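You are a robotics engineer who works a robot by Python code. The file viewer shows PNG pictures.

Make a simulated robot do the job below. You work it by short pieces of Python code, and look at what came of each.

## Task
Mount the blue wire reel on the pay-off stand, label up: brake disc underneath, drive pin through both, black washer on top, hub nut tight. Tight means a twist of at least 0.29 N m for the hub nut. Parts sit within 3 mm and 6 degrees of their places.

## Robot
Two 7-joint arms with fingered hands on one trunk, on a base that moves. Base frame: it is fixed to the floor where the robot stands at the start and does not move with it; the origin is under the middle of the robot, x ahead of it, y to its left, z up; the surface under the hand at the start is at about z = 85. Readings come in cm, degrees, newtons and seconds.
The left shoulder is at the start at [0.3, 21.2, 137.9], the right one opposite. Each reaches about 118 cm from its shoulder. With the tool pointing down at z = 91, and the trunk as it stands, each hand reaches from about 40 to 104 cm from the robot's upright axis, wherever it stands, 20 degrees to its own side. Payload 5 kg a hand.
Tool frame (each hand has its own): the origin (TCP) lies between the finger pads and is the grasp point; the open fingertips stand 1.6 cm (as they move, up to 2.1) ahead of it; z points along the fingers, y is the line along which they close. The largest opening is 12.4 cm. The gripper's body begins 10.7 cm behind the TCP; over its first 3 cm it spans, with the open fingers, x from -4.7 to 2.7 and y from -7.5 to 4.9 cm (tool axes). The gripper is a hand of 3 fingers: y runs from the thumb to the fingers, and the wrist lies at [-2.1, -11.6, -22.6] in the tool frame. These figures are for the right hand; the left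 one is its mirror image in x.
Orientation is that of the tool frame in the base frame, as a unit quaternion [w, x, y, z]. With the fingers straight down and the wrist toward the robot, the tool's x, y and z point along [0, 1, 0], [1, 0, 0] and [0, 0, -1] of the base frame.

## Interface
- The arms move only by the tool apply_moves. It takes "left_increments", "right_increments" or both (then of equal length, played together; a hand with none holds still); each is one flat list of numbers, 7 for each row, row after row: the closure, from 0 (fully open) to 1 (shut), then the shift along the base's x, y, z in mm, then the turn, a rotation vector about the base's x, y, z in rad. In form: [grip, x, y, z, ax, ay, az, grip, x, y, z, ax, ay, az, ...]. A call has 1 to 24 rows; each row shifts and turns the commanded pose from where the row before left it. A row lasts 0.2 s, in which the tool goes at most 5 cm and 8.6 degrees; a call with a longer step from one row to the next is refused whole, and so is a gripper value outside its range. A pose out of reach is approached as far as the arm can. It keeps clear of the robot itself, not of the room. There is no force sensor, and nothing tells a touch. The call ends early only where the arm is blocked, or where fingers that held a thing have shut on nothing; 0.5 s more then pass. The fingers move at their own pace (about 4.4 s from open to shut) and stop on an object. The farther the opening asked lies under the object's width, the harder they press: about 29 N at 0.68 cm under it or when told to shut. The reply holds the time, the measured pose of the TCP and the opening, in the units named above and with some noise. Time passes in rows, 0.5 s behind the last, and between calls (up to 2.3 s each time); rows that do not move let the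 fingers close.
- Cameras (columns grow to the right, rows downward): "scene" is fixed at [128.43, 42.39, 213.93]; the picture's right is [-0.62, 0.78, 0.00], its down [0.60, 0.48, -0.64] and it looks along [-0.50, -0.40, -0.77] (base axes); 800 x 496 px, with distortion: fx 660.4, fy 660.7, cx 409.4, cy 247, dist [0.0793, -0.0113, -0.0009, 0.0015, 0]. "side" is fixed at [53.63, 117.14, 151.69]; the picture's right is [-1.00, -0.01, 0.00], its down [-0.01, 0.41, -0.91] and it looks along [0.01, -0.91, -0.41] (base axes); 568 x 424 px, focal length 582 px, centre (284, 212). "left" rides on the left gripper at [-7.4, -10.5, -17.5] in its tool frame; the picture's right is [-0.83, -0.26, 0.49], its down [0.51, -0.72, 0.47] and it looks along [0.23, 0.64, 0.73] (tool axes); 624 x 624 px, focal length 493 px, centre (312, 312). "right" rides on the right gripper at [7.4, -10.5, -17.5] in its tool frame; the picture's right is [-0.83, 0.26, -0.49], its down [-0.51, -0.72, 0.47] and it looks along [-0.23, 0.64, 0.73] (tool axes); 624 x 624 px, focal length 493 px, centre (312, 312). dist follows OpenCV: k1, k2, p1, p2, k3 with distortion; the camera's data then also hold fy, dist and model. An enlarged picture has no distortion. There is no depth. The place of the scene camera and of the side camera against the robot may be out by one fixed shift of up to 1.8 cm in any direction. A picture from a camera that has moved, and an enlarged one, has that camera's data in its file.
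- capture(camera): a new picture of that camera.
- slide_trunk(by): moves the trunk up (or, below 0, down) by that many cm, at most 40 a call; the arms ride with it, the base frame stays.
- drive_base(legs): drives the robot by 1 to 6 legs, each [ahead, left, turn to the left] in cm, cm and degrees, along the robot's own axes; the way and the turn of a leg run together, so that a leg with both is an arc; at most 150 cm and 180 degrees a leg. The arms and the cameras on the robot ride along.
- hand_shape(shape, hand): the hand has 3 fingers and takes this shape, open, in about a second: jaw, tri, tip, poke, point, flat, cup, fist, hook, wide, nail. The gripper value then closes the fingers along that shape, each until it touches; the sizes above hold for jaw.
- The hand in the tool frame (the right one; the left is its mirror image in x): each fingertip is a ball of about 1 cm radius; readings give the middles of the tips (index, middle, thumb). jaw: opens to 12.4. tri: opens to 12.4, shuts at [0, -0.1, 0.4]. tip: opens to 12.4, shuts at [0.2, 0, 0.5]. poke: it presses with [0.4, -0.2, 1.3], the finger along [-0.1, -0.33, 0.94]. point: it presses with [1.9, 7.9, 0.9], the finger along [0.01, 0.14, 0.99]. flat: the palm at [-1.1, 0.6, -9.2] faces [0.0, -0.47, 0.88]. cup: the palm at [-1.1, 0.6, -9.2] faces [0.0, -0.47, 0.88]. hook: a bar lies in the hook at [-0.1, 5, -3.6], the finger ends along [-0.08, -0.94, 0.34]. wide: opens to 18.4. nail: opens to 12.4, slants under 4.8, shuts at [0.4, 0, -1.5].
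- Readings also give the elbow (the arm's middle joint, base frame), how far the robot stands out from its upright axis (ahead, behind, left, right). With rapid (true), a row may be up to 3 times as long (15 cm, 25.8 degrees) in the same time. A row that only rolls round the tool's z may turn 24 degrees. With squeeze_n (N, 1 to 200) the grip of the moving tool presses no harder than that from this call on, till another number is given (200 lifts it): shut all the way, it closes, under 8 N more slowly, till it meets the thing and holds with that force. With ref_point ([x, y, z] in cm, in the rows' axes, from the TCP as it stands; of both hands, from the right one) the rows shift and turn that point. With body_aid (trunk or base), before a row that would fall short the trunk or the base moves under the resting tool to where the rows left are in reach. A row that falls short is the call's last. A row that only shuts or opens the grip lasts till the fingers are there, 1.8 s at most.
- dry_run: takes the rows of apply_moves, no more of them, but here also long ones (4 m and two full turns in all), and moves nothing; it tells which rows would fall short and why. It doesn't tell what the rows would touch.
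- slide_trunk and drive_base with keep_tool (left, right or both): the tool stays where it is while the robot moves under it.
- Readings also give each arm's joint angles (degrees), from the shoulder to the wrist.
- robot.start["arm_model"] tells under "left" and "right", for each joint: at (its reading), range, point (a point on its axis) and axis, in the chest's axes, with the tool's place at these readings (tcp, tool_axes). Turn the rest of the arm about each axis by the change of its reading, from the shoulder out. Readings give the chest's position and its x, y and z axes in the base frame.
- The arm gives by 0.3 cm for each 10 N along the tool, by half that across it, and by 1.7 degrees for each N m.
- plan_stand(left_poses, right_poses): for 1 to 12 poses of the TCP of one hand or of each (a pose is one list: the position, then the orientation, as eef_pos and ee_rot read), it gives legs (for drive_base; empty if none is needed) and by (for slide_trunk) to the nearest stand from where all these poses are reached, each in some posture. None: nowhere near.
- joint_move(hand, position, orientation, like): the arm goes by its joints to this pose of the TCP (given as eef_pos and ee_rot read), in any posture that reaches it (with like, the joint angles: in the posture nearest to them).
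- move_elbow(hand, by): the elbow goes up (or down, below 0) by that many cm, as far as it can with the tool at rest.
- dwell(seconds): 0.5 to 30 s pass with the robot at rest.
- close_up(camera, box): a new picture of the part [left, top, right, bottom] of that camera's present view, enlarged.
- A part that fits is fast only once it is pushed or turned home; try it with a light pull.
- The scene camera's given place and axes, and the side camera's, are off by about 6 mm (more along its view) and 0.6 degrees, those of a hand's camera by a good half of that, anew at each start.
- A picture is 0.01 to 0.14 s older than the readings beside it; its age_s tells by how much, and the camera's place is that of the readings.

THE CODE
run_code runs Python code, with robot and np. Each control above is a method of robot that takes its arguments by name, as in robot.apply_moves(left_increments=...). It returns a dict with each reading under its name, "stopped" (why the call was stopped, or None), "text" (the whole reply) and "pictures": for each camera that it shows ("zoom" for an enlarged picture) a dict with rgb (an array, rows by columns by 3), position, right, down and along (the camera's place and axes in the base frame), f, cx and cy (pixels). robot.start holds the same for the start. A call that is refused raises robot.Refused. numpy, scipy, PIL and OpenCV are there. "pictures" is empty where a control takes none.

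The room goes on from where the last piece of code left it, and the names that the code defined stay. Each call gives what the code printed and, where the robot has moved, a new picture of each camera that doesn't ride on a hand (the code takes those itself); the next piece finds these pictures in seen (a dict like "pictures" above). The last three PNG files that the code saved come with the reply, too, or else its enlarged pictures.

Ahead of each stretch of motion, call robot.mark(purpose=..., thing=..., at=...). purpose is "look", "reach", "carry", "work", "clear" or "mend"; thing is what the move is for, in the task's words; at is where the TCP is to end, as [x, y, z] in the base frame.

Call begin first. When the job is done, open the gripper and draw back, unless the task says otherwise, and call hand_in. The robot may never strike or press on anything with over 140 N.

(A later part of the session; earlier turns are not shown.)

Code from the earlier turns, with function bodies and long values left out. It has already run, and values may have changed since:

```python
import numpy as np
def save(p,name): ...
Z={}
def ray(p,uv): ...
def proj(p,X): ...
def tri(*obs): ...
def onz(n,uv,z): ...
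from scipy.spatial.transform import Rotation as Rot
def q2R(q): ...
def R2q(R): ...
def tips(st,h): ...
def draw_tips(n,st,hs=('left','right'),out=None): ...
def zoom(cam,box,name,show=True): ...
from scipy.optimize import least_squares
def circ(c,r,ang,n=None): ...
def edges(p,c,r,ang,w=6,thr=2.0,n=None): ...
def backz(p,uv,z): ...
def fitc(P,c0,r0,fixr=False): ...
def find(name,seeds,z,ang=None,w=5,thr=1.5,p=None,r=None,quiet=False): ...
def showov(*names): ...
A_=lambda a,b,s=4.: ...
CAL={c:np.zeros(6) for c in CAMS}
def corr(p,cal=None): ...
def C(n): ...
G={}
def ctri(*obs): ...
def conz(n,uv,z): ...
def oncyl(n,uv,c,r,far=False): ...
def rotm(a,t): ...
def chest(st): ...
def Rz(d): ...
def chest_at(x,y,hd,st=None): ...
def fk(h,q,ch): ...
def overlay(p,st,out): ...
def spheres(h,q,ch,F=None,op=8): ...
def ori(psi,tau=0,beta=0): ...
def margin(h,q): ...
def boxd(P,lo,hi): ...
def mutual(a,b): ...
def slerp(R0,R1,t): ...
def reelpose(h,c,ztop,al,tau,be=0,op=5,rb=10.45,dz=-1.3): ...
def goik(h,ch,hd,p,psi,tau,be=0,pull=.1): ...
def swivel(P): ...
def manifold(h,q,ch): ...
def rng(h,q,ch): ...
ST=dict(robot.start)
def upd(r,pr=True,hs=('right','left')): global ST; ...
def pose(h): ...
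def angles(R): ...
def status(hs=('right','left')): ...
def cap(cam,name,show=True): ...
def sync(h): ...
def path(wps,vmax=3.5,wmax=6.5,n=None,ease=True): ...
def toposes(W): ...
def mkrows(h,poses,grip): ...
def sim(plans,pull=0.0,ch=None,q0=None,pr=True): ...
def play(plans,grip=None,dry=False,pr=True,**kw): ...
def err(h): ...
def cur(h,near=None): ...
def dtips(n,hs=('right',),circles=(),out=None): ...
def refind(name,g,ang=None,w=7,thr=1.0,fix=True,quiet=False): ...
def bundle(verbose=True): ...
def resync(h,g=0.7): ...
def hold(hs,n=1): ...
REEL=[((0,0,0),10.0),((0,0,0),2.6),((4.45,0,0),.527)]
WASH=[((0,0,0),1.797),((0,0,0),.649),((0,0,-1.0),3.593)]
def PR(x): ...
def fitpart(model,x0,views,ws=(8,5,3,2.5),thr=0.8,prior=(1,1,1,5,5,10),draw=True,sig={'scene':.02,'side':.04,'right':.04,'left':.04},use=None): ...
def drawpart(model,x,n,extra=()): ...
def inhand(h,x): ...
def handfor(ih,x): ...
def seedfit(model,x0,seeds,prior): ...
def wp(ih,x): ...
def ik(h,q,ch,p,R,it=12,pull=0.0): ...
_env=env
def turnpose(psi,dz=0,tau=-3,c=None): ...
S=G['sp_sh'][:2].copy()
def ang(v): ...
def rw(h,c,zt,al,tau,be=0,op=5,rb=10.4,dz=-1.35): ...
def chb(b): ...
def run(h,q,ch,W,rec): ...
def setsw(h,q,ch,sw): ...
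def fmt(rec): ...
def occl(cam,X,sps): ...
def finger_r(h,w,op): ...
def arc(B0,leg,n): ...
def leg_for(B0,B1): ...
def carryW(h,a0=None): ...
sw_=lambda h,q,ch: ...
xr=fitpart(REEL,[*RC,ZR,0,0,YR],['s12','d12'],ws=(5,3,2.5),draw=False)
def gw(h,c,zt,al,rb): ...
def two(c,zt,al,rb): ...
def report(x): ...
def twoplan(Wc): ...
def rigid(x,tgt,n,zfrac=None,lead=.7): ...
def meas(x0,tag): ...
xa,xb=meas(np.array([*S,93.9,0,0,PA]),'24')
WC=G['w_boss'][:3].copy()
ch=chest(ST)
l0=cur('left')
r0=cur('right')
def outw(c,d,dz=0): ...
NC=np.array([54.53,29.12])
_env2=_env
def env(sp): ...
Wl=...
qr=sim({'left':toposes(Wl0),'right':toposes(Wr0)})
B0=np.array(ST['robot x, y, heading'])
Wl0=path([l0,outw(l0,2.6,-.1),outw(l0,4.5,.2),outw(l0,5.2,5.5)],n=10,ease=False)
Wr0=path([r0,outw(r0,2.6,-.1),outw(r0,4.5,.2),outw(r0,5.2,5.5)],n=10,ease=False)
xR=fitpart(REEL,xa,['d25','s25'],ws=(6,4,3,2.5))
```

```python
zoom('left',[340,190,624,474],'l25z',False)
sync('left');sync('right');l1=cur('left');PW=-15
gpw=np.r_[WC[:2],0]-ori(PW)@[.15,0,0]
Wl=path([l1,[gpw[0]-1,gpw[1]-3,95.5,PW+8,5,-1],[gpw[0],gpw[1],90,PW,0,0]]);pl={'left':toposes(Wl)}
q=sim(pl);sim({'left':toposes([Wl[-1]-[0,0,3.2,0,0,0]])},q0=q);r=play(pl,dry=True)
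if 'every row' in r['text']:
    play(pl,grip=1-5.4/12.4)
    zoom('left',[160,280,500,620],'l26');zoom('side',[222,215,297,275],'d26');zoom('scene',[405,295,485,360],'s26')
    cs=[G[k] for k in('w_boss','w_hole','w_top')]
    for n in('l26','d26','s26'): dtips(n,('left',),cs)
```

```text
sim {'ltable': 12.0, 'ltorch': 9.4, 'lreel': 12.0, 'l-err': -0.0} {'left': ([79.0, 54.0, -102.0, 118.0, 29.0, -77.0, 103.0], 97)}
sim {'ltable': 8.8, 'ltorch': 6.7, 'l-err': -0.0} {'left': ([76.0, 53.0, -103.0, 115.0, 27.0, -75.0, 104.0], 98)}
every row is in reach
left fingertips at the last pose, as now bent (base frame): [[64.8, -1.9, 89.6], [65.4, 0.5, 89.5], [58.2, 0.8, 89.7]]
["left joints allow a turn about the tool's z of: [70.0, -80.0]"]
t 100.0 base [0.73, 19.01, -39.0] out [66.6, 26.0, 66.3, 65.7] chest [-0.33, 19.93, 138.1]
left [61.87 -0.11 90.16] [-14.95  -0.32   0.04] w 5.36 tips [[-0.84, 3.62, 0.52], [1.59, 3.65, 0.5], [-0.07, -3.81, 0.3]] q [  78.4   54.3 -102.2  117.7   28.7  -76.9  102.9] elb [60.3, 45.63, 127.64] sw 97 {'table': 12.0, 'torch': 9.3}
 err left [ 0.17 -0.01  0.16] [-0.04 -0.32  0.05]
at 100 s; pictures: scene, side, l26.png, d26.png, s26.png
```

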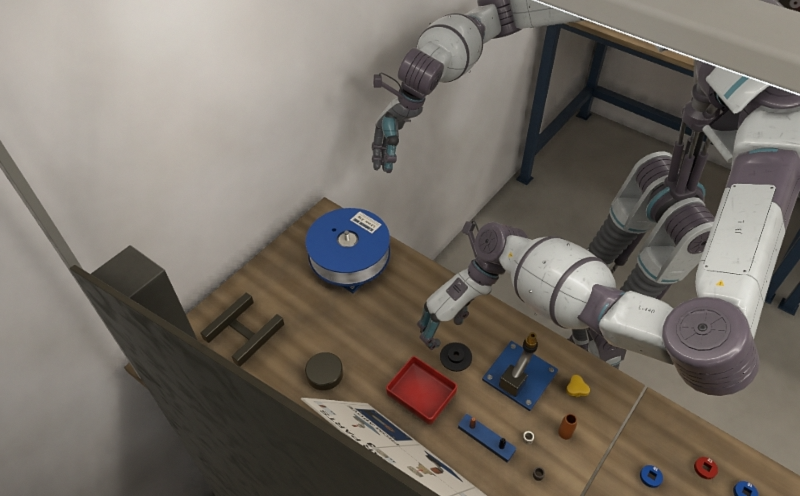

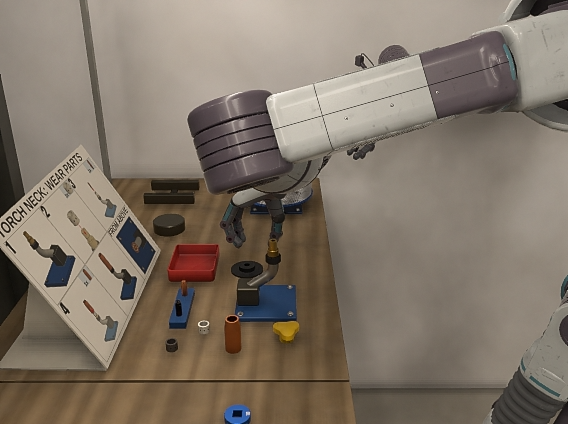

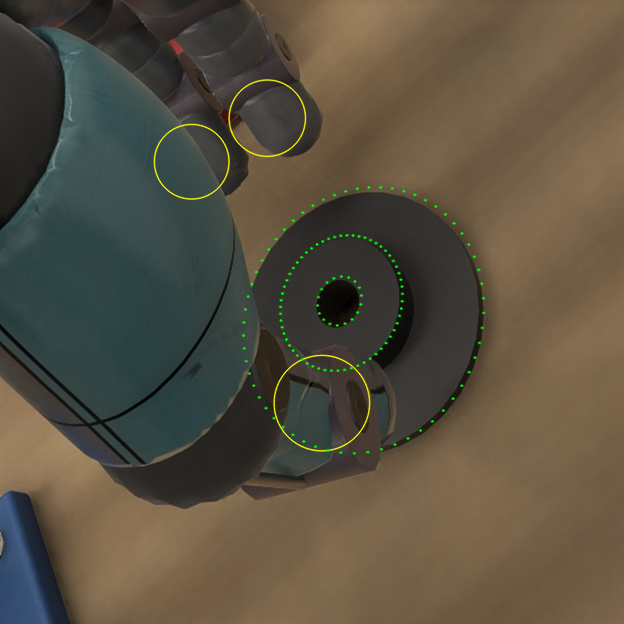

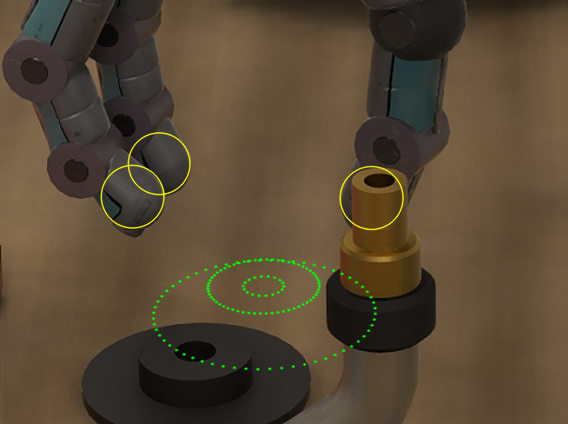

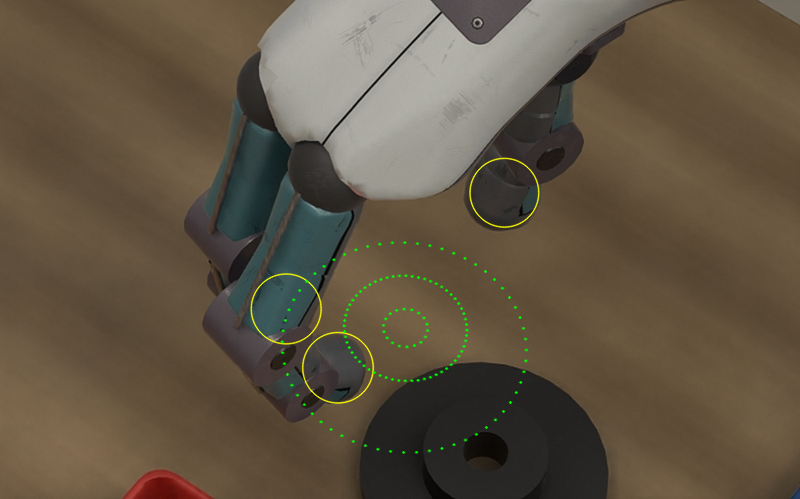

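```python
cap('left','l27');zoom('side',[215,235,290,295],'d27');zoom('scene',[410,315,510,390],'s27')
for n in('l26','d26','s26','l27','d27','s27'): print(n,Z[n].get('age_s'),Z[n]['position'])
print(ctri(('d26',(196,351)),('s26',(485,451))))
print(conz('l25',(96,192),86.2))
```

```text
l26 0.122 [ 49.7   -4.6  107.42]
d26 0.126 [ 53.63 117.14 151.69]
s26 0.113 [128.43  42.39 213.93]
l27 0.122 [ 49.69  -4.59 107.43]
d27 0.126 [ 53.63 117.14 151.69]
s27 0.113 [128.43  42.39 213.93]
(array([63.63,  4.28, 86.2 ]), [0.02, 0.02])
[61.929 -0.265 86.2  ]
at 100 s; pictures: l27.png, d27.png, s27.png
```

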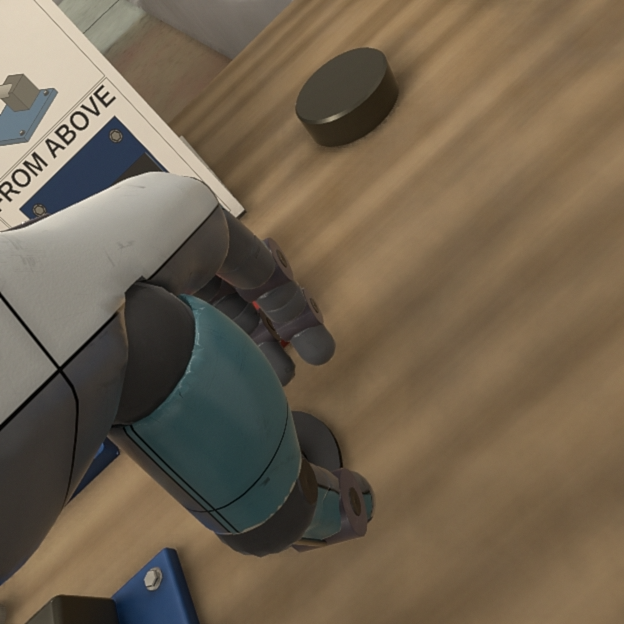

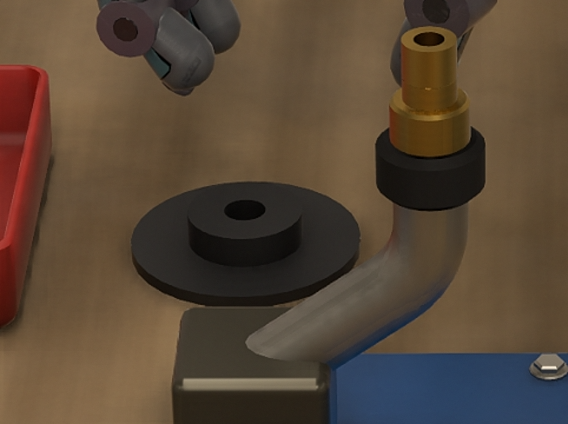

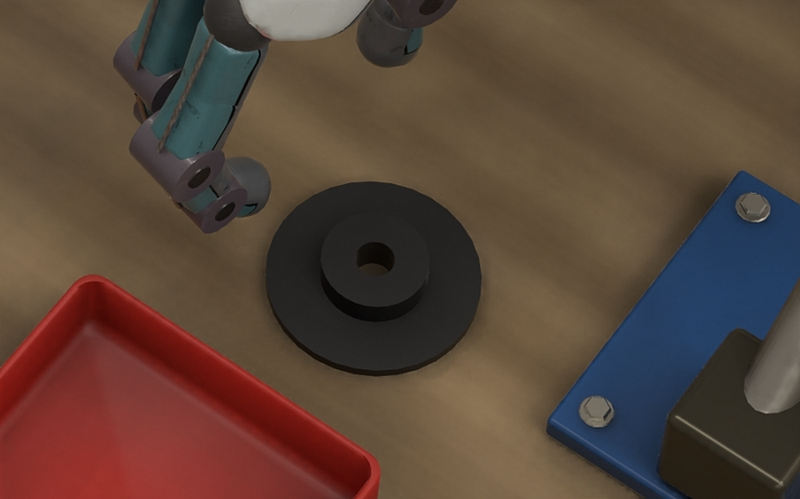

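```python
xw=fitpart(WASH,[63.63,4.28,86.2,0,0,0],['s27','d27'],ws=(5,3,2.5),thr=.5,draw=False)
print('tray',conz('s27',[(100,277),(372,455)],87.6),ctri(('s27',(93,277)),('d27',(42,67))))
xl=fitpart(WASH,[*WC,0,0,0],['l26'],ws=(6,4,3,2.5),thr=.5,draw=False,prior=(1,1,1,.1,.1,.1));print('left cam saw old place',xl[:3]-WC)
xl=fitpart(REEL,xR,['l25z'],ws=(12,8,6,4,3,2.5),thr=.5,draw=False,prior=(1,1,1,.1,.1,.1),use={'l25z':[0,1]});print(xl[:3]-xR[:3])
for n in('l14','l13z'):
    xl=fitpart(REEL,xr,[n],ws=(8,6,4,3,2.5),thr=.5,draw=False,prior=(1,1,1,.1,.1,1));print(xl[:3]-xr[:3])
for psi in(-30,-45,-60):
    sim({'left':toposes(path([cur('left'),[xw[0],xw[1],89.3,psi,0,0],[xw[0],xw[1],87,psi,0,0]]))})
p=C('d26');t=tips(ST,'left');print(t,[oncyl('d26',uv,t[1],0) for uv in[(135,237)]],oncyl('d26',(165,198),t[0],0))
```

```text
fit [63.66  4.32 86.22 -0.06  0.04  0.  ] [('s27', 0, 84, 0.004), ('s27', 1, 22, 0.0), ('s27', 2, 78, 0.0), ('d27', 0, 71, 0.016), ('d27', 1, 24, 0.015), ('d27', 2, 86, 0.015)]
tray [[70.481 -1.945 87.6  ]
 [70.223  8.824 87.6  ]] (array([70.71, -2.05, 87.88]), [0.04, 0.04])
fit [61.95  0.22 85.77  0.09  0.25  0.  ] [('l26', 0, 75, 0.006), ('l26', 1, 24, 0.007), ('l26', 2, 62, 0.008)]
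left cam saw old place [ 0.214  0.177 -0.431]
fit [ 58.04 -32.04  93.54  -0.59   0.17 -89.91] [('l25z', 0, 36, 0.005), ('l25z', 1, 90, 0.005)]
[ 0.019  0.03  -0.361]
fit [ 87.6  -37.08  92.83  -0.1    0.13 -81.18] [('l14', 0, 43, 0.008), ('l14', 1, 84, 0.001), ('l14', 2, 24, 0.009)]
[-0.013 -0.114 -0.297]
fit [ 87.48 -36.9   92.66   0.04   0.3  -81.16] [('l13z', 0, 49, 0.006), ('l13z', 1, 90, 0.004), ('l13z', 2, 24, 0.009)]
[-0.133  0.066 -0.465]
sim {'ltable': 9.0, 'ltorch': 3.7, 'lboard': 14.8, 'l-err': -0.0} {'left': ([78.0, 62.0, -106.0, 117.0, 25.0, -59.0, 90.0], 102)}
sim {'ltable': 9.0, 'ltorch': 2.7, 'l-err': -0.0} {'left': ([80.0, 64.0, -108.0, 116.0, 27.0, -47.0, 75.0], 104)}
sim {'ltable': 9.0, 'ltorch': 2.2, 'l-err': -0.0} {'left': ([84.0, 65.0, -112.0, 113.0, 35.0, -35.0, 57.0], 107)}
[[65.154 -1.856 89.66 ]
 [65.809  0.484 89.682]
 [58.173  0.805 89.839]] [array([65.789,  0.482, 88.225])] [65.01  -1.87  88.403]
at 100 s; pictures: none, as the robot has not moved
```

```python
OBS=[]
for n,model,xk,use in(('l26',WASH,np.r_[WC,0,0,0],None),('l25z',REEL,xR,{'l25z':[0,1]}),('l14',REEL,xr,None),('l13z',REEL,xr,None)):
    xl=fitpart(model,xk,[n],ws=(12,8,6,4,3,2.5) if n=='l25z' else(6,4,3,2.5) if n=='l26' else (8,6,4,3,2.5),thr=.5,draw=False,prior=(1,1,1,.1,.1,.1),use=use)
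    rr=max(r for c,r in model);an=A_(0,360,45)
    X=circ(xk[:3],rr,an);uv=proj(C(n),circ(xl[:3],rr,an,np.radians([xl[3],xl[4],0])));k=(uv>0).all(1)&(uv<624).all(1)
    OBS.append((n,np.r_[X[k],[xk[:3]]],np.r_[uv[k],[proj(C(n),xl[:3])]]))
def f(v):
    R=[v[:3]/np.array([.2,.2,.35]),v[3:6]/.22]
    for i,(n,X,uv) in enumerate(OBS):
        d=v[6+6*i:12+6*i];p=corr(Z[n],{'left':v[:6]+d});R+=[((proj(p,X)-uv)*(((X-p['position'])@p['along'])/p['f'])[:,None]).ravel()/.02,d/.1]
    return np.concatenate(R)
s=least_squares(f,np.zeros(6+6*len(OBS)));print(CAL['left'],s.x.reshape(-1,6));CAL['left']=s.x[:6]
resync('left',.5);PW=0
g=np.r_[xw[:2],87.2]-ori(PW,-2.5)@[.15,.15,0]
W=path([cur('left'),[g[0],g[1],89.3,PW,-2.5,0],[*g,PW,-2.5,0]],n=9)
play({'left':toposes(W)},grip=1-4.9/12.4)
zoom('left',[160,280,500,620],'l28');zoom('side',[212,232,287,292],'d28');zoom('scene',[415,315,495,380],'s28')
cs=[[*xw[:3],1.797],[*xw[:3],.649]]
for n in('l28','d28','s28'): dtips(n,('left',),cs)
```

```text
fit [61.95  0.22 85.77  0.09  0.25  0.  ] [('l26', 0, 75, 0.006), ('l26', 1, 24, 0.007), ('l26', 2, 62, 0.008)]
fit [ 58.04 -32.04  93.54  -0.59   0.17 -89.91] [('l25z', 0, 36, 0.005), ('l25z', 1, 90, 0.005)]
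fit [ 87.6  -37.08  92.83  -0.12   0.12 -81.14] [('l14', 0, 43, 0.008), ('l14', 1, 84, 0.001), ('l14', 2, 24, 0.009)]
fit [ 87.48 -36.9   92.66   0.04   0.29 -81.11] [('l13z', 0, 49, 0.006), ('l13z', 1, 90, 0.004), ('l13z', 2, 24, 0.009)]
[-0.099  0.016 -0.038 -0.03  -0.089  0.044] [[-0.102 -0.019 -0.416  0.128 -0.241  0.039]
 [ 0.075 -0.081 -0.089  0.028  0.02  -0.025]
 [ 0.046  0.116 -0.04  -0.059  0.014  0.001]
 [-0.045  0.047  0.04  -0.01   0.008  0.015]
 [-0.101 -0.088  0.055  0.068 -0.092  0.017]]
["left joints allow a turn about the tool's z of: [90.0, -70.0]"]
t 102.6 base [0.73, 19.01, -39.0] out [66.6, 26.0, 66.6, 65.7] chest [-0.3, 19.92, 138.08]
left [63.52  3.92 87.07] [-0.17 -2.59 -0.32] w 4.95 tips [[-0.89, 3.38, 0.53], [1.59, 3.4, 0.46], [0.01, -3.44, 0.31]] q [  74.2   54.7 -101.5  116.4   26.   -84.5  115.3] elb [59.35, 46.54, 125.81] sw 97 {'table': 8.8, 'torch': 6.3}
 err left [ 0.01 -0.25 -0.12] [-0.32 -0.09 -0.17]
at 103 s; pictures: scene, side, l28.png, d28.png, s28.png
```

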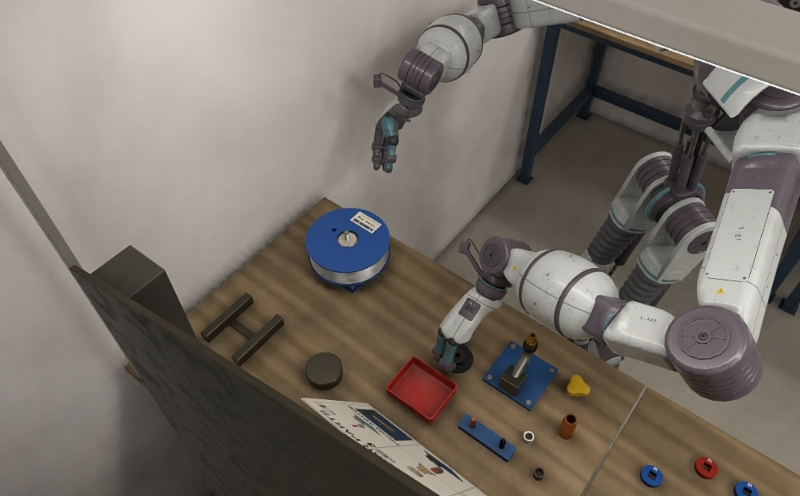

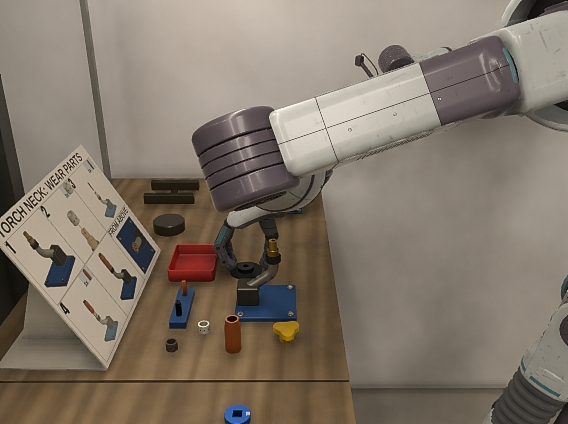

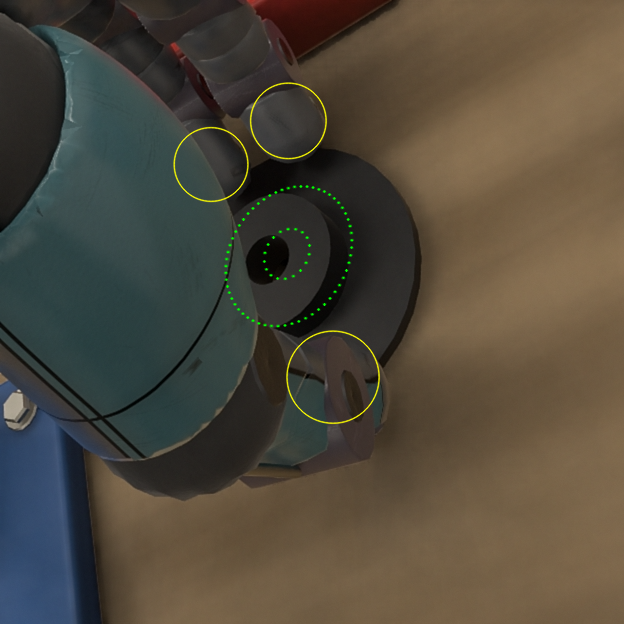

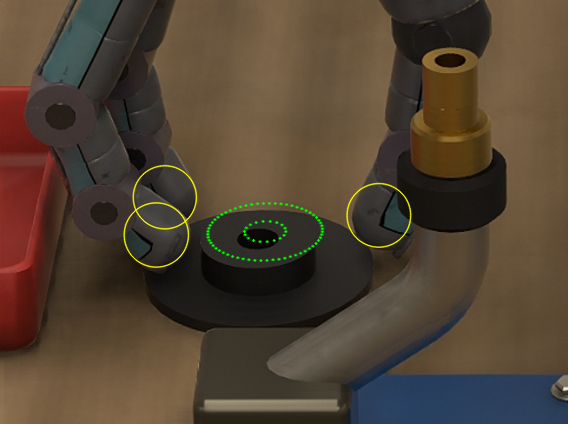

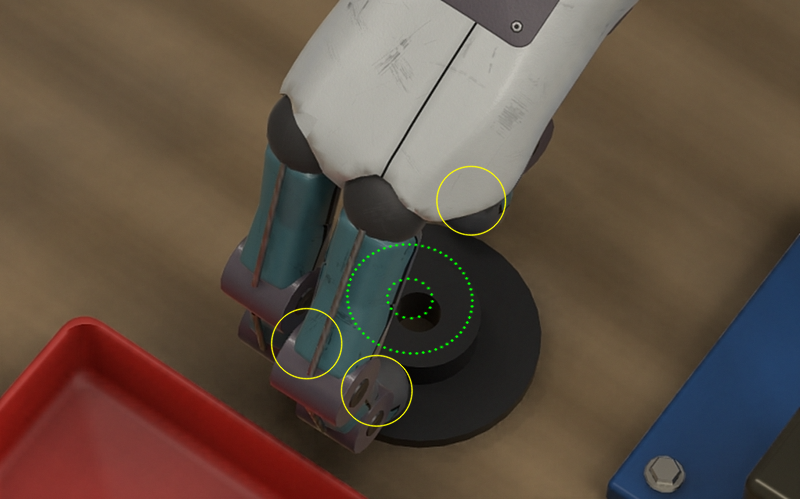

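```python
x0=ctri(('d28',(258,238)),('s28',(417,312)))[0];print(x0)
xw=fitpart(WASH,[*x0,0,0,0],['s28','d28'],ws=(4,3,2.5),thr=.4,draw=False)
xl=fitpart(WASH,xw,['l28'],ws=(8,6,4,3,2.5),thr=.4,draw=False,prior=(1,1,.3,.1,.1,.1))
p,R=pose('left');rel=R.T@(xl[:3]-p);print('washer in tool',rel,R.T@(xw[:3]-p))
d=R@np.array([rel[0]-.2,rel[1],0]);d[2]=0;print(d)
if np.linalg.norm(d)<1:
    c0=cur('left');D=np.r_[d,0,0,0]
    play({'left':toposes([c0+D*.3+[0,0,.2,0,0,0],c0+D+[0,0,.2,0,0,0],c0+D+[0,0,.05,0,0,0],c0+D-[0,0,.05,0,0,0]])})
    play(hold(['left'],1),grip=1.0,squeeze_n=10)
zoom('left',[160,280,500,620],'l29');zoom('side',[212,232,287,292],'d29');zoom('scene',[415,315,495,380],'s29')
```

```text
[63.87  4.73 86.21]
fit [63.86  4.77 86.21 -0.16 -0.03  0.  ] [('s28', 0, 53, 0.007), ('s28', 1, 21, 0.001), ('s28', 2, 58, 0.007), ('d28', 0, 74, 0.007), ('d28', 1, 24, 0.007), ('d28', 2, 70, 0.007)]
fit [63.92  4.97 86.   -0.1  -0.17  0.  ] [('l28', 0, 65, 0.006), ('l28', 1, 24, 0.01), ('l28', 2, 52, 0.011)]
washer in tool [1.054 0.351 1.08 ] [0.859 0.299 0.871]
[0.354 0.853 0.   ]
["left joints allow a turn about the tool's z of: [90.0, -70.0]"]
t 103.7 base [0.73, 19.01, -39.1] out [66.6, 26.0, 67.2, 65.7] chest [-0.3, 19.9, 138.08]
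left [63.8   5.04 87.08] [-0.17 -2.59 -0.32] w 4.95 tips [[-0.89, 3.38, 0.53], [1.59, 3.4, 0.46], [0.01, -3.44, 0.31]] q [  73.9   55.9 -101.4  116.7   25.6  -83.8  114.9] elb [59.24, 47.51, 126.01] sw 97 {'table': 8.8, 'torch': 6.0}
 err left [-0.06  0.01 -0.06] [-0.32 -0.09 -0.17]
["left joints allow a turn about the tool's z of: [90.0, -70.0]"]
t 105.4 base [0.73, 19.01, -39.0] out [66.6, 26.0, 67.2, 65.7] chest [-0.31, 19.93, 138.08]
left [63.8   5.05 87.12] [-0.17 -2.59 -0.32] w 3.12 tips [[-0.89, 2.51, 0.55], [1.56, 2.2, 0.53], [0.01, -2.94, 0.41]] q [  74.    55.9 -101.4  116.7   25.6  -83.8  114.9] elb [59.24, 47.51, 126.01] sw 97 {'table': 8.9, 'torch': 6.0}
 err left [-0.06  0.02 -0.02] [-0.32 -0.09 -0.17]
at 105 s; pictures: scene, side, l29.png, d29.png, s29.png
```

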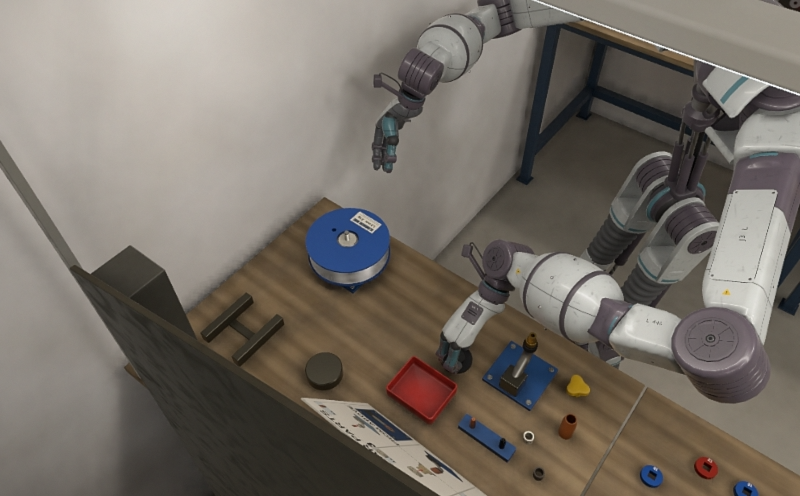

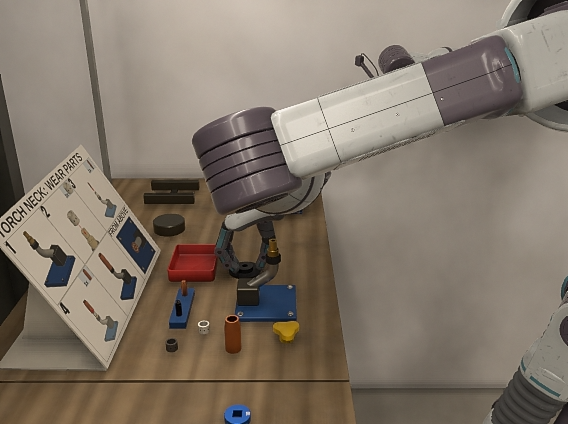

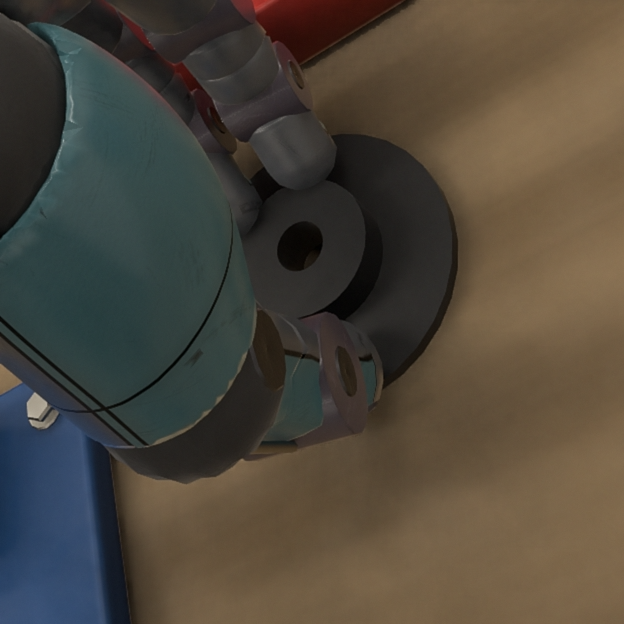

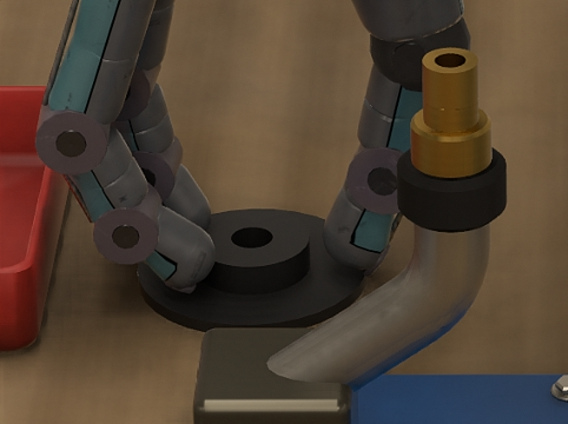

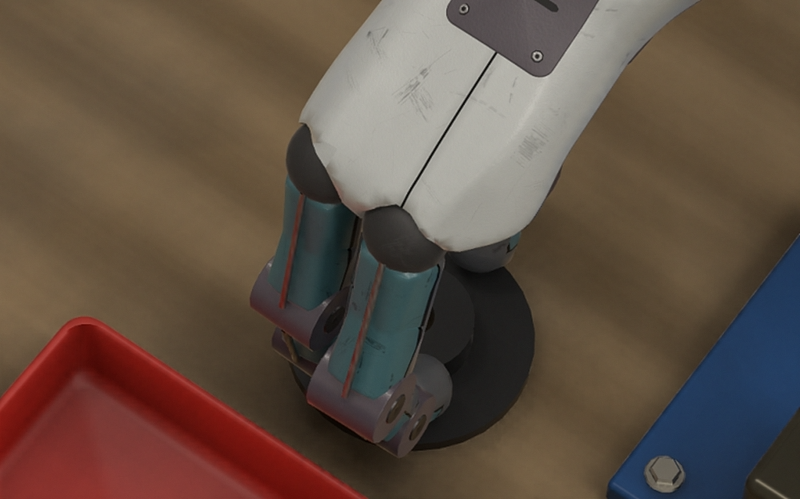

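```python
zoom('left',[240,340,420,520],'l29');zoom('side',[225,250,275,287],'d29')
xl=fitpart(WASH,xw+[.2,.1,-.1,0,0,0],['l29'],ws=(14,8,6,4,3,2.5),thr=.3,prior=(1,1,.3,1,1,.1));p,R=pose('left');print(R.T@(xl[:3]-p))
```

```text
fit [64.03  4.66 86.33  0.6   0.52  0.  ] [('l29', 0, 63, 0.005), ('l29', 1, 22, 0.007), ('l29', 2, 62, 0.012)]
[-0.38   0.198  0.805]
at 105 s; pictures: d29.png, l29.png
```

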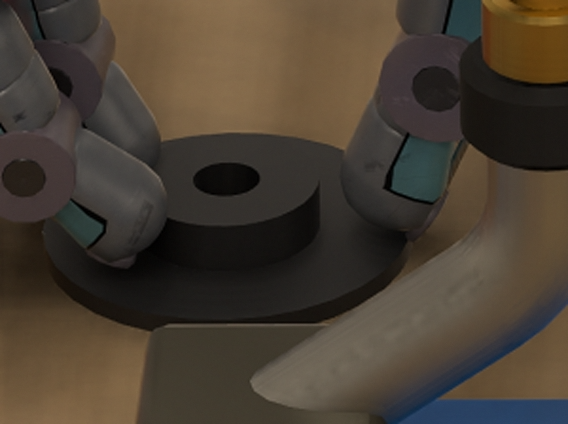

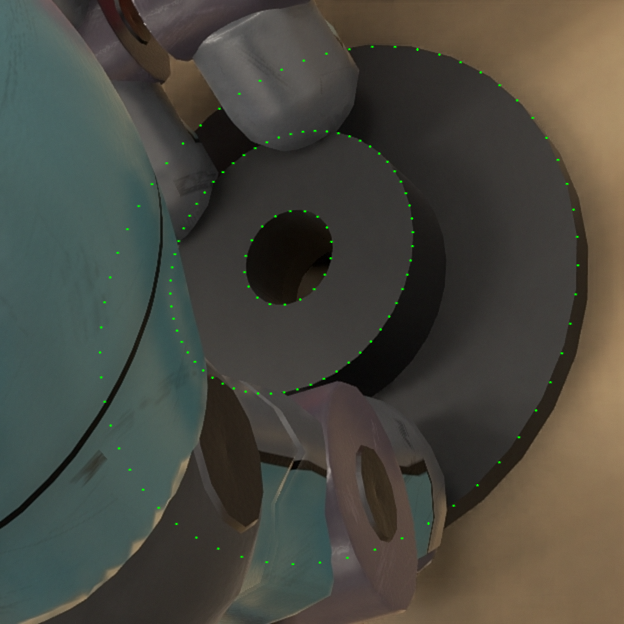

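```python
robot.mark(purpose='mend',thing='black washer',at=[63.95,4.55,87.3])
c0=cur('left');c1=c0+[.1,-.45,.2,0,3.0,0]
play({'left':toposes([c0,(c0+c1)/2+[0,0,.1,0,0,0],c1])},grip=1-4.4/12.4)
zoom('side',[225,250,275,287],'d30a')
play(hold(['left'],1),grip=1.0,squeeze_n=10)
zoom('left',[240,340,420,520],'l30');zoom('side',[225,250,275,287],'d30')
xl=fitpart(WASH,xl,['l30'],ws=(14,8,6,4,3,2.5),thr=.3,prior=(1,1,.3,1,1,.1));p,R=pose('left');print(R.T@(xl[:3]-p))
```

```text
["left joints allow a turn about the tool's z of: [70.0, -80.0]"]
t 106.5 base [0.73, 19.01, -39.0] out [66.6, 26.0, 67.5, 65.7] chest [-0.27, 19.89, 138.05]
left [63.92  4.5  87.43] [ 0.    2.84 -0.08] w 4.3 tips [[-0.92, 3.07, 0.5], [1.63, 3.12, 0.38], [0.03, -3.38, 0.41]] q [  75.8   56.4 -100.8  115.1   32.8  -80.6  111.8] elb [59.62, 47.44, 126.89] sw 97 {'table': 9.1, 'torch': 6.9}
 err left [-0.04 -0.08  0.09] [-0.08 -0.16  0.  ]
["left joints allow a turn about the tool's z of: [70.0, -80.0]"]
t 108.1 base [0.73, 19.01, -39.1] out [66.6, 26.0, 67.5, 65.7] chest [-0.3, 19.91, 138.06]
left [64.03  4.59 87.47] [ 0.    2.84 -0.08] w 2.26 tips [[-0.93, 1.99, 0.5], [1.52, 2.19, 0.36], [0.05, -2.0, 0.41]] q [  75.9   56.4 -100.8  115.2   32.9  -80.6  111.8] elb [59.62, 47.44, 126.89] sw 97 {'table': 9.3, 'torch': 7.0}
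 err left [0.07 0.01 0.13] [-0.08 -0.16  0.  ]
fit [63.98  4.55 86.54  2.74  1.11  0.  ] [('l30', 0, 41, 0.011), ('l30', 1, 12, 0.006), ('l30', 2, 53, 0.013)]
[-0.044 -0.005  0.93 ]
at 108 s; pictures: scene, side, d30a.png, d30.png, l30.png
```

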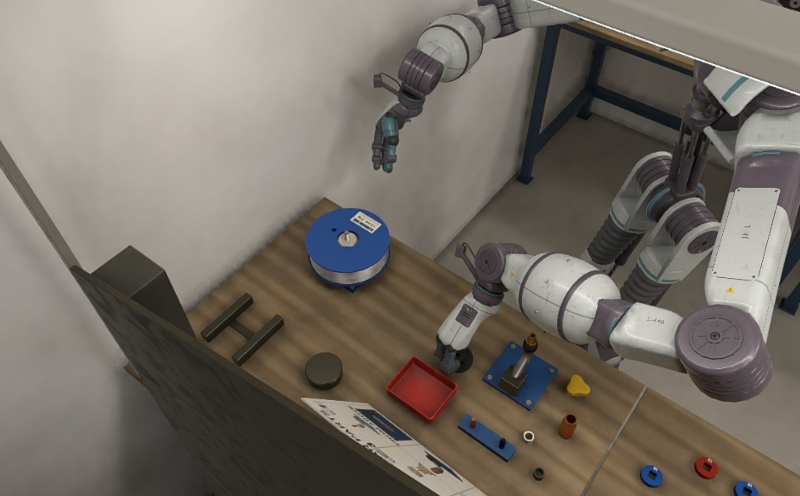

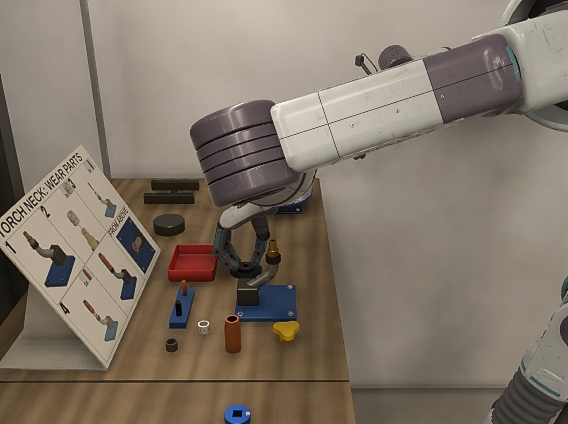

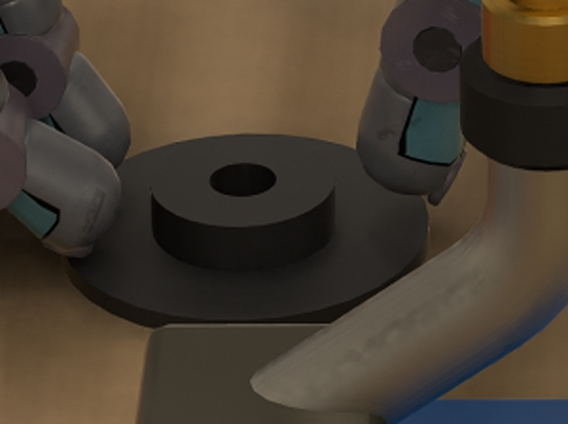

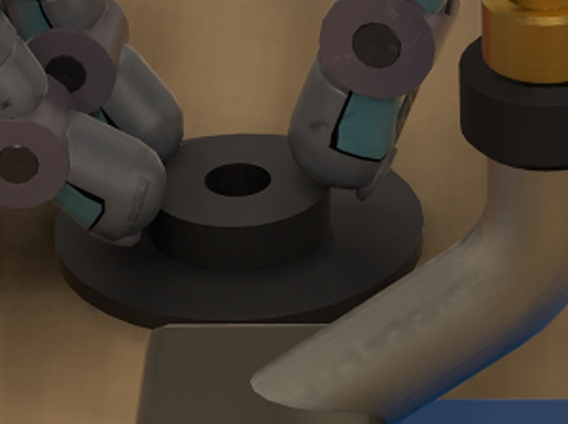

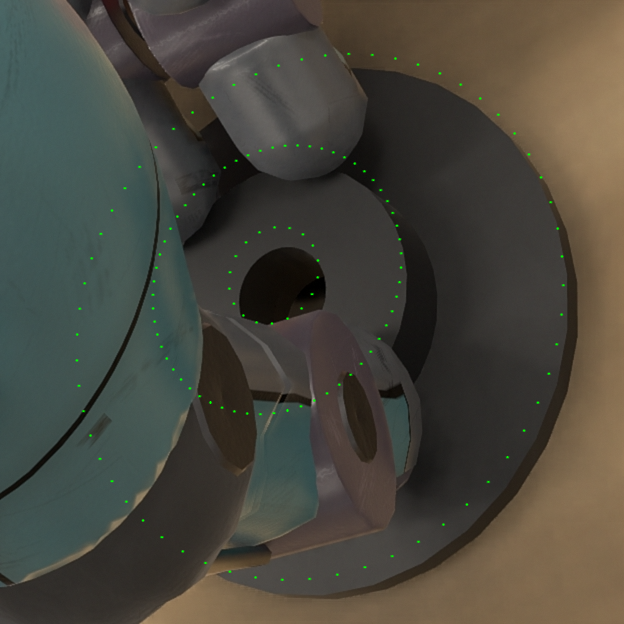

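```python
def angles(R):
    a=Rot.from_matrix(R@ori(0).T).as_euler('ZXY',degrees=True);return np.array([a[0],a[2],a[1]])
print(angles(ori(20,-7,5)),cur('left'))
def ony(n,uv,y): o,d=ray(C(n),uv);return (o+d*(y-o[1])/d[1]).round(2)
xw=fitpart(WASH,[63.8,4.75,86.21,0,0,0],['d30'],ws=(10,6,4,3,2.5),thr=.3,prior=(1,1,.0002,.01,.01,.1),draw=False)
print('stuck: thumb nail',ony('d29',(409,241),5.05+.3),'middle nail',ony('d29',(125,268),6.6+.3))
print('now: thumb nail',ony('d30',(363,197),4.6+.3),'middle nail',ony('d30',(130,246),6.1+.3),'thumb pad',ony('d30',(289,135),4.6),'mid pad',ony('d30',(166,190),6.1))
xl=seedfit(WASH,xw,[('l30',1,[(239,300),(290,247),(326,287)]),('l30',0,[(406,280),(350,176),(250,185)]),('l30',2,[(380,69),(568,300),(500,130)])],(1,1,.3,.1,.1,.1))
xl=fitpart(WASH,xl,['l30'],ws=(4,3,2.5),thr=.3,prior=(1,1,.3,1,1,.1),draw=False);p,R=pose('left');print(R.T@(xl[:3]-p))
```

```text
[20. -7.  5.] [63.961  4.576 87.343 -0.     3.     0.   ]
fit [63.83  4.71 86.21 -0.   -0.    0.  ] [('d30', 0, 64, 0.005), ('d30', 1, 24, 0.001), ('d30', 2, 74, 0.004)]
stuck: thumb nail [60.48  5.35 85.24] middle nail [65.86  6.9  85.52]
now: thumb nail [61.38  4.9  85.95] middle nail [65.8   6.4  85.71] thumb pad [62.81  4.6  87.16] mid pad [65.09  6.1  86.78]
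seed [63.87  4.7  86.07 -0.01  0.    0.  ] [ 0.02  0.02 -0.01 -0.01  0.03 -0.08  0.04 -0.   -0.01]
fit [63.89  4.69 86.08 -0.14  0.22  0.  ] [('l30', 0, 60, 0.007), ('l30', 1, 20, 0.005), ('l30', 2, 66, 0.006)]
[ 0.104 -0.072  1.395]
at 108 s; pictures: none, as the robot has not moved
```

```python
c0=cur('left');c1=np.array([c0[0]-.3,c0[1]-.05,86.9,0,0,0])
play({'left':toposes([c0+[-.1,0,0,0,0,0],c0+[-.3,0,0,0,0,0],(c0+c1)/2+[-.15,0,0,0,0,0],c1])},grip=1-3.8/12.4)
zoom('side',[225,250,275,287],'d30a')
play(hold(['left'],1),grip=1.0,squeeze_n=7)
zoom('left',[240,340,420,520],'l30');zoom('side',[225,250,275,287],'d30')
```

```text
["left joints allow a turn about the tool's z of: [80.0, -80.0]"]
t 109.4 base [0.73, 19.01, -39.0] out [66.6, 26.0, 67.1, 65.7] chest [-0.3, 19.91, 138.05]
left [63.68  4.4  87.13] [ 0.    0.08 -0.24] w 3.98 tips [[-0.92, 2.92, 0.44], [1.53, 2.91, 0.36], [0.0, -2.99, 0.31]] q [  74.9   55.7 -101.5  115.9   28.9  -82.5  114. ] elb [59.48, 47.35, 126.47] sw 97 {'table': 8.8, 'torch': 6.5}
 err left [ 0.02 -0.13  0.23] [-0.24  0.08  0.  ]
["left joints allow a turn about the tool's z of: [80.0, -80.0]"]
t 110.9 base [0.73, 19.01, -39.0] out [66.6, 26.0, 67.1, 65.7] chest [-0.3, 19.9, 138.05]
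left [63.69  4.39 87.17] [ 0.    0.08 -0.24] w 3.01 tips [[-0.88, 2.39, 0.62], [1.5, 2.6, 0.42], [0.0, -2.42, 0.24]] q [  74.9   55.7 -101.4  115.9   28.9  -82.4  114. ] elb [59.48, 47.35, 126.47] sw 97 {'table': 8.9, 'torch': 6.5}
 err left [ 0.03 -0.14  0.27] [-0.24  0.08  0.  ]
at 111 s; pictures: scene, side, d30a.png, l30.png, d30.png
```

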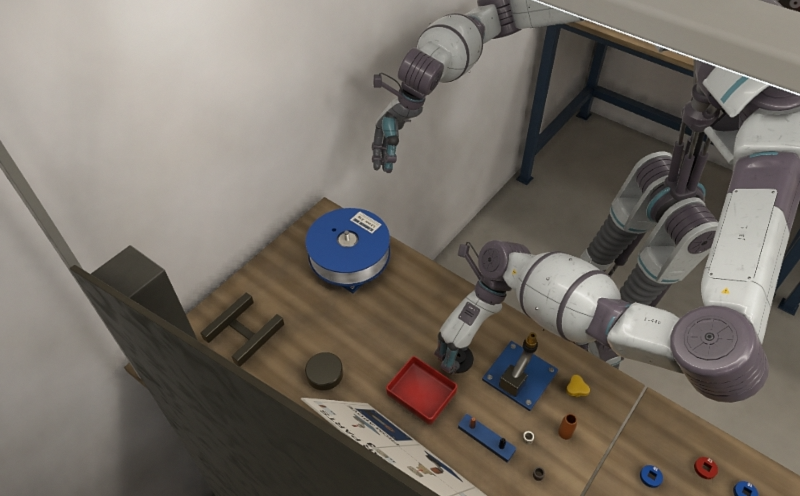

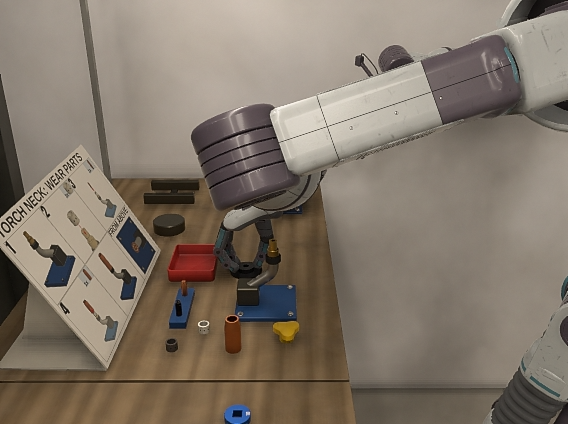

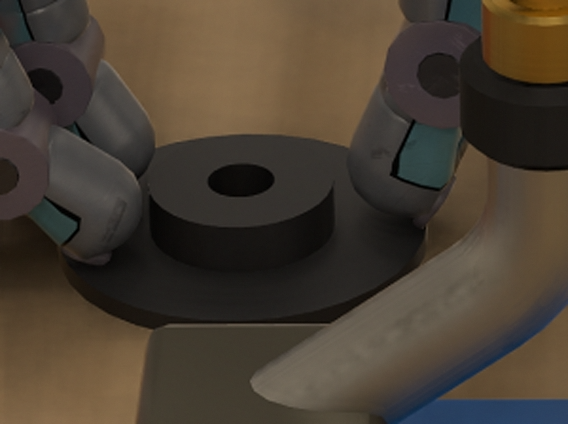

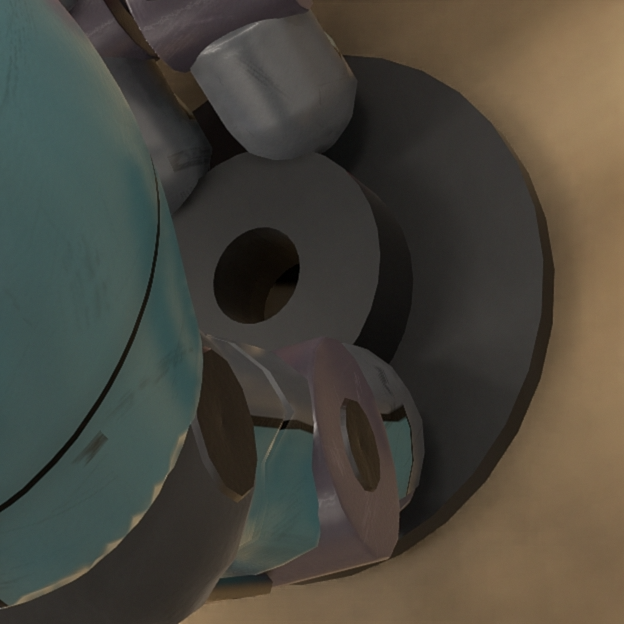

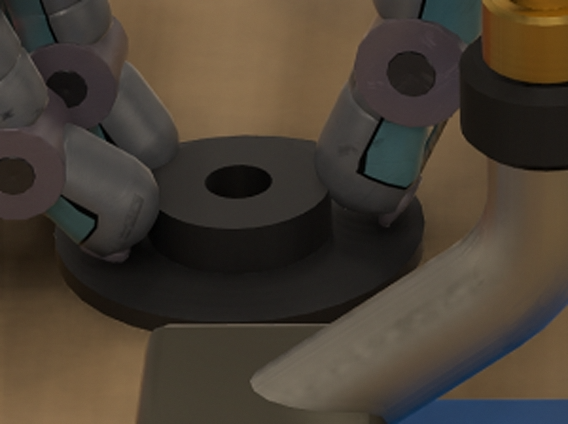

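```python
robot.mark(purpose='carry',thing='black washer',at=[float(S[0]),float(S[1]),96.3])
c0=cur('left')
play({'left':toposes([c0+[0,0,d,0,0,0] for d in(.4,1.0,1.8,2.5)])})
zoom('left',[240,340,420,520],'l31');zoom('side',[222,240,282,285],'d31')
```

```text
["left joints allow a turn about the tool's z of: [80.0, -70.0]"]
t 112.2 base [0.73, 19.01, -39.0] out [66.6, 26.0, 67.5, 65.7] chest [-0.27, 19.91, 138.05]
left [63.64  4.5  89.34] [ 0.    0.16 -0.16] w 2.94 tips [[-0.88, 2.39, 0.62], [1.47, 2.64, 0.47], [0.0, -2.42, 0.24]] q [  76.1   56.7 -100.   117.8   30.6  -84.   112.6] elb [59.5, 47.83, 127.27] sw 96 {'table': 11.3, 'torch': 7.9}
 err left [-0.02 -0.03 -0.06] [-0.16  0.16  0.  ]
at 112 s; pictures: scene, side, l31.png, d31.png
```

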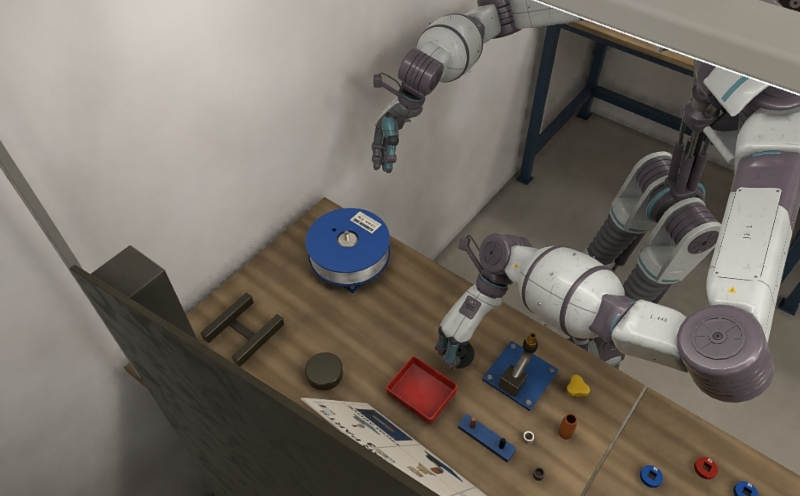

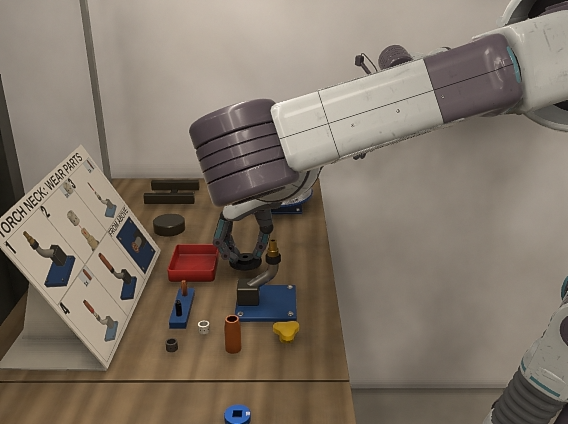

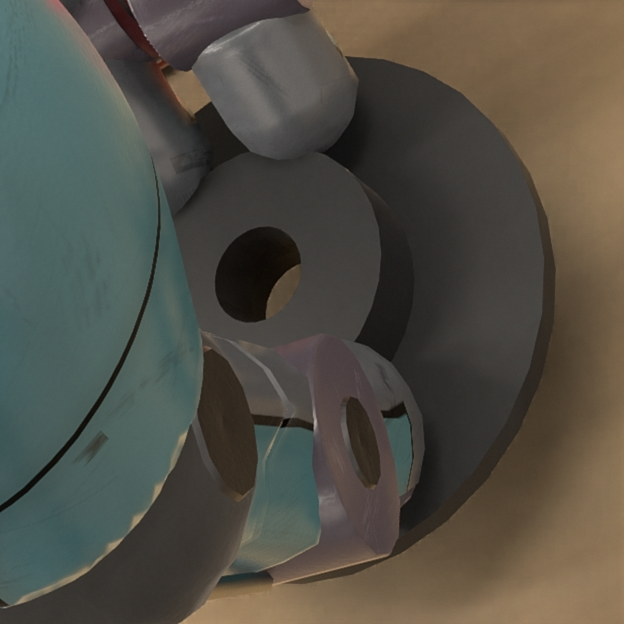

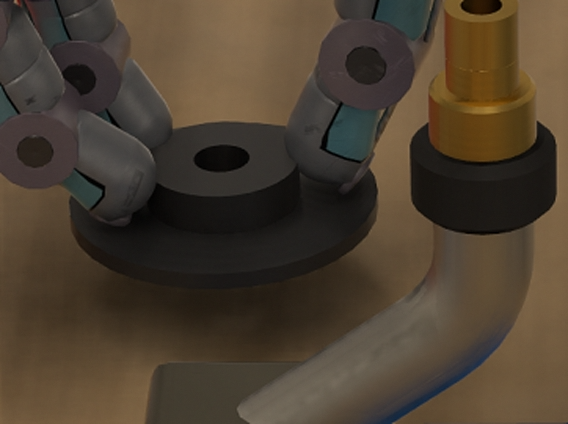

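```python
xl=seedfit(WASH,[63.8,4.8,88.4,0,0,0],[('l31',1,[(215,282),(265,227),(301,265),(250,322)]),('l31',0,[(381,250),(330,156),(225,161)]),('l31',2,[(370,58),(545,280),(480,110)])],(1,1,.3,1,1,.1))
xl=fitpart(WASH,xl,['l31'],ws=(4,3,2.5),thr=.3,prior=(1,1,.3,1,1,.1),draw=False)
IH=inhand('left',xl);print(IH[0])
tg=wp(IH,[*S,98.3,0,0,-30]);c0=cur('left')
W=path([c0,[c0[0]-.7,c0[1]-5,95.5,-4,0,0],[60.5,-17,100.3,-18,0,0],[tg[0]+.2,tg[1]+2,100.5,-29,tg[4],tg[5]],tg],vmax=3.2)
pl={'left':toposes(W)};sim(pl);play(pl)
zoom('left',[220,330,440,550],'l32');zoom('side',[246,140,306,185],'d32');zoom('scene',[315,205,380,255],'s32')
```

```text
seed [63.81  4.93 88.54  0.45  0.34  0.  ] [ 0.   -0.01 -0.01 -0.   -0.    0.02  0.01 -0.01  0.01 -0.  ]
fit [63.8   4.92 88.56  0.14  1.06  0.  ] [('l31', 0, 55, 0.008), ('l31', 1, 24, 0.003), ('l31', 2, 59, 0.006)]
[0.396 0.136 0.844]
sim {'ltable': 12.3, 'ltorch': 8.6, 'lreel': 12.1, 'l-err': -0.0, 'mut': 7.1} {'left': ([86.0, 22.0, -95.0, 89.0, 42.0, -75.0, 86.0], 90)}
["left joints allow a turn about the tool's z of: [170.0, -120.0]"]
t 115.8 base [0.73, 19.01, -39.0] out [83.6, 26.0, 43.3, 65.7] chest [-0.39, 20.03, 138.16]
left [ 57.88 -32.49  99.18] [-29.75  -1.32  -0.24] w 2.94 tips [[-0.88, 2.36, 0.34], [1.56, 2.5, 0.5], [0.05, -2.4, 0.34]] q [ 85.9  21.4 -95.7  89.   41.4 -74.8  86.8] elb [58.39, 17.9, 129.32] sw 90 {'reel': 11.9}
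 err left [ 0.15 -0.04  0.04] [-0.21 -0.18  0.26]
at 116 s; pictures: scene, side, l32.png, d32.png, s32.png
```

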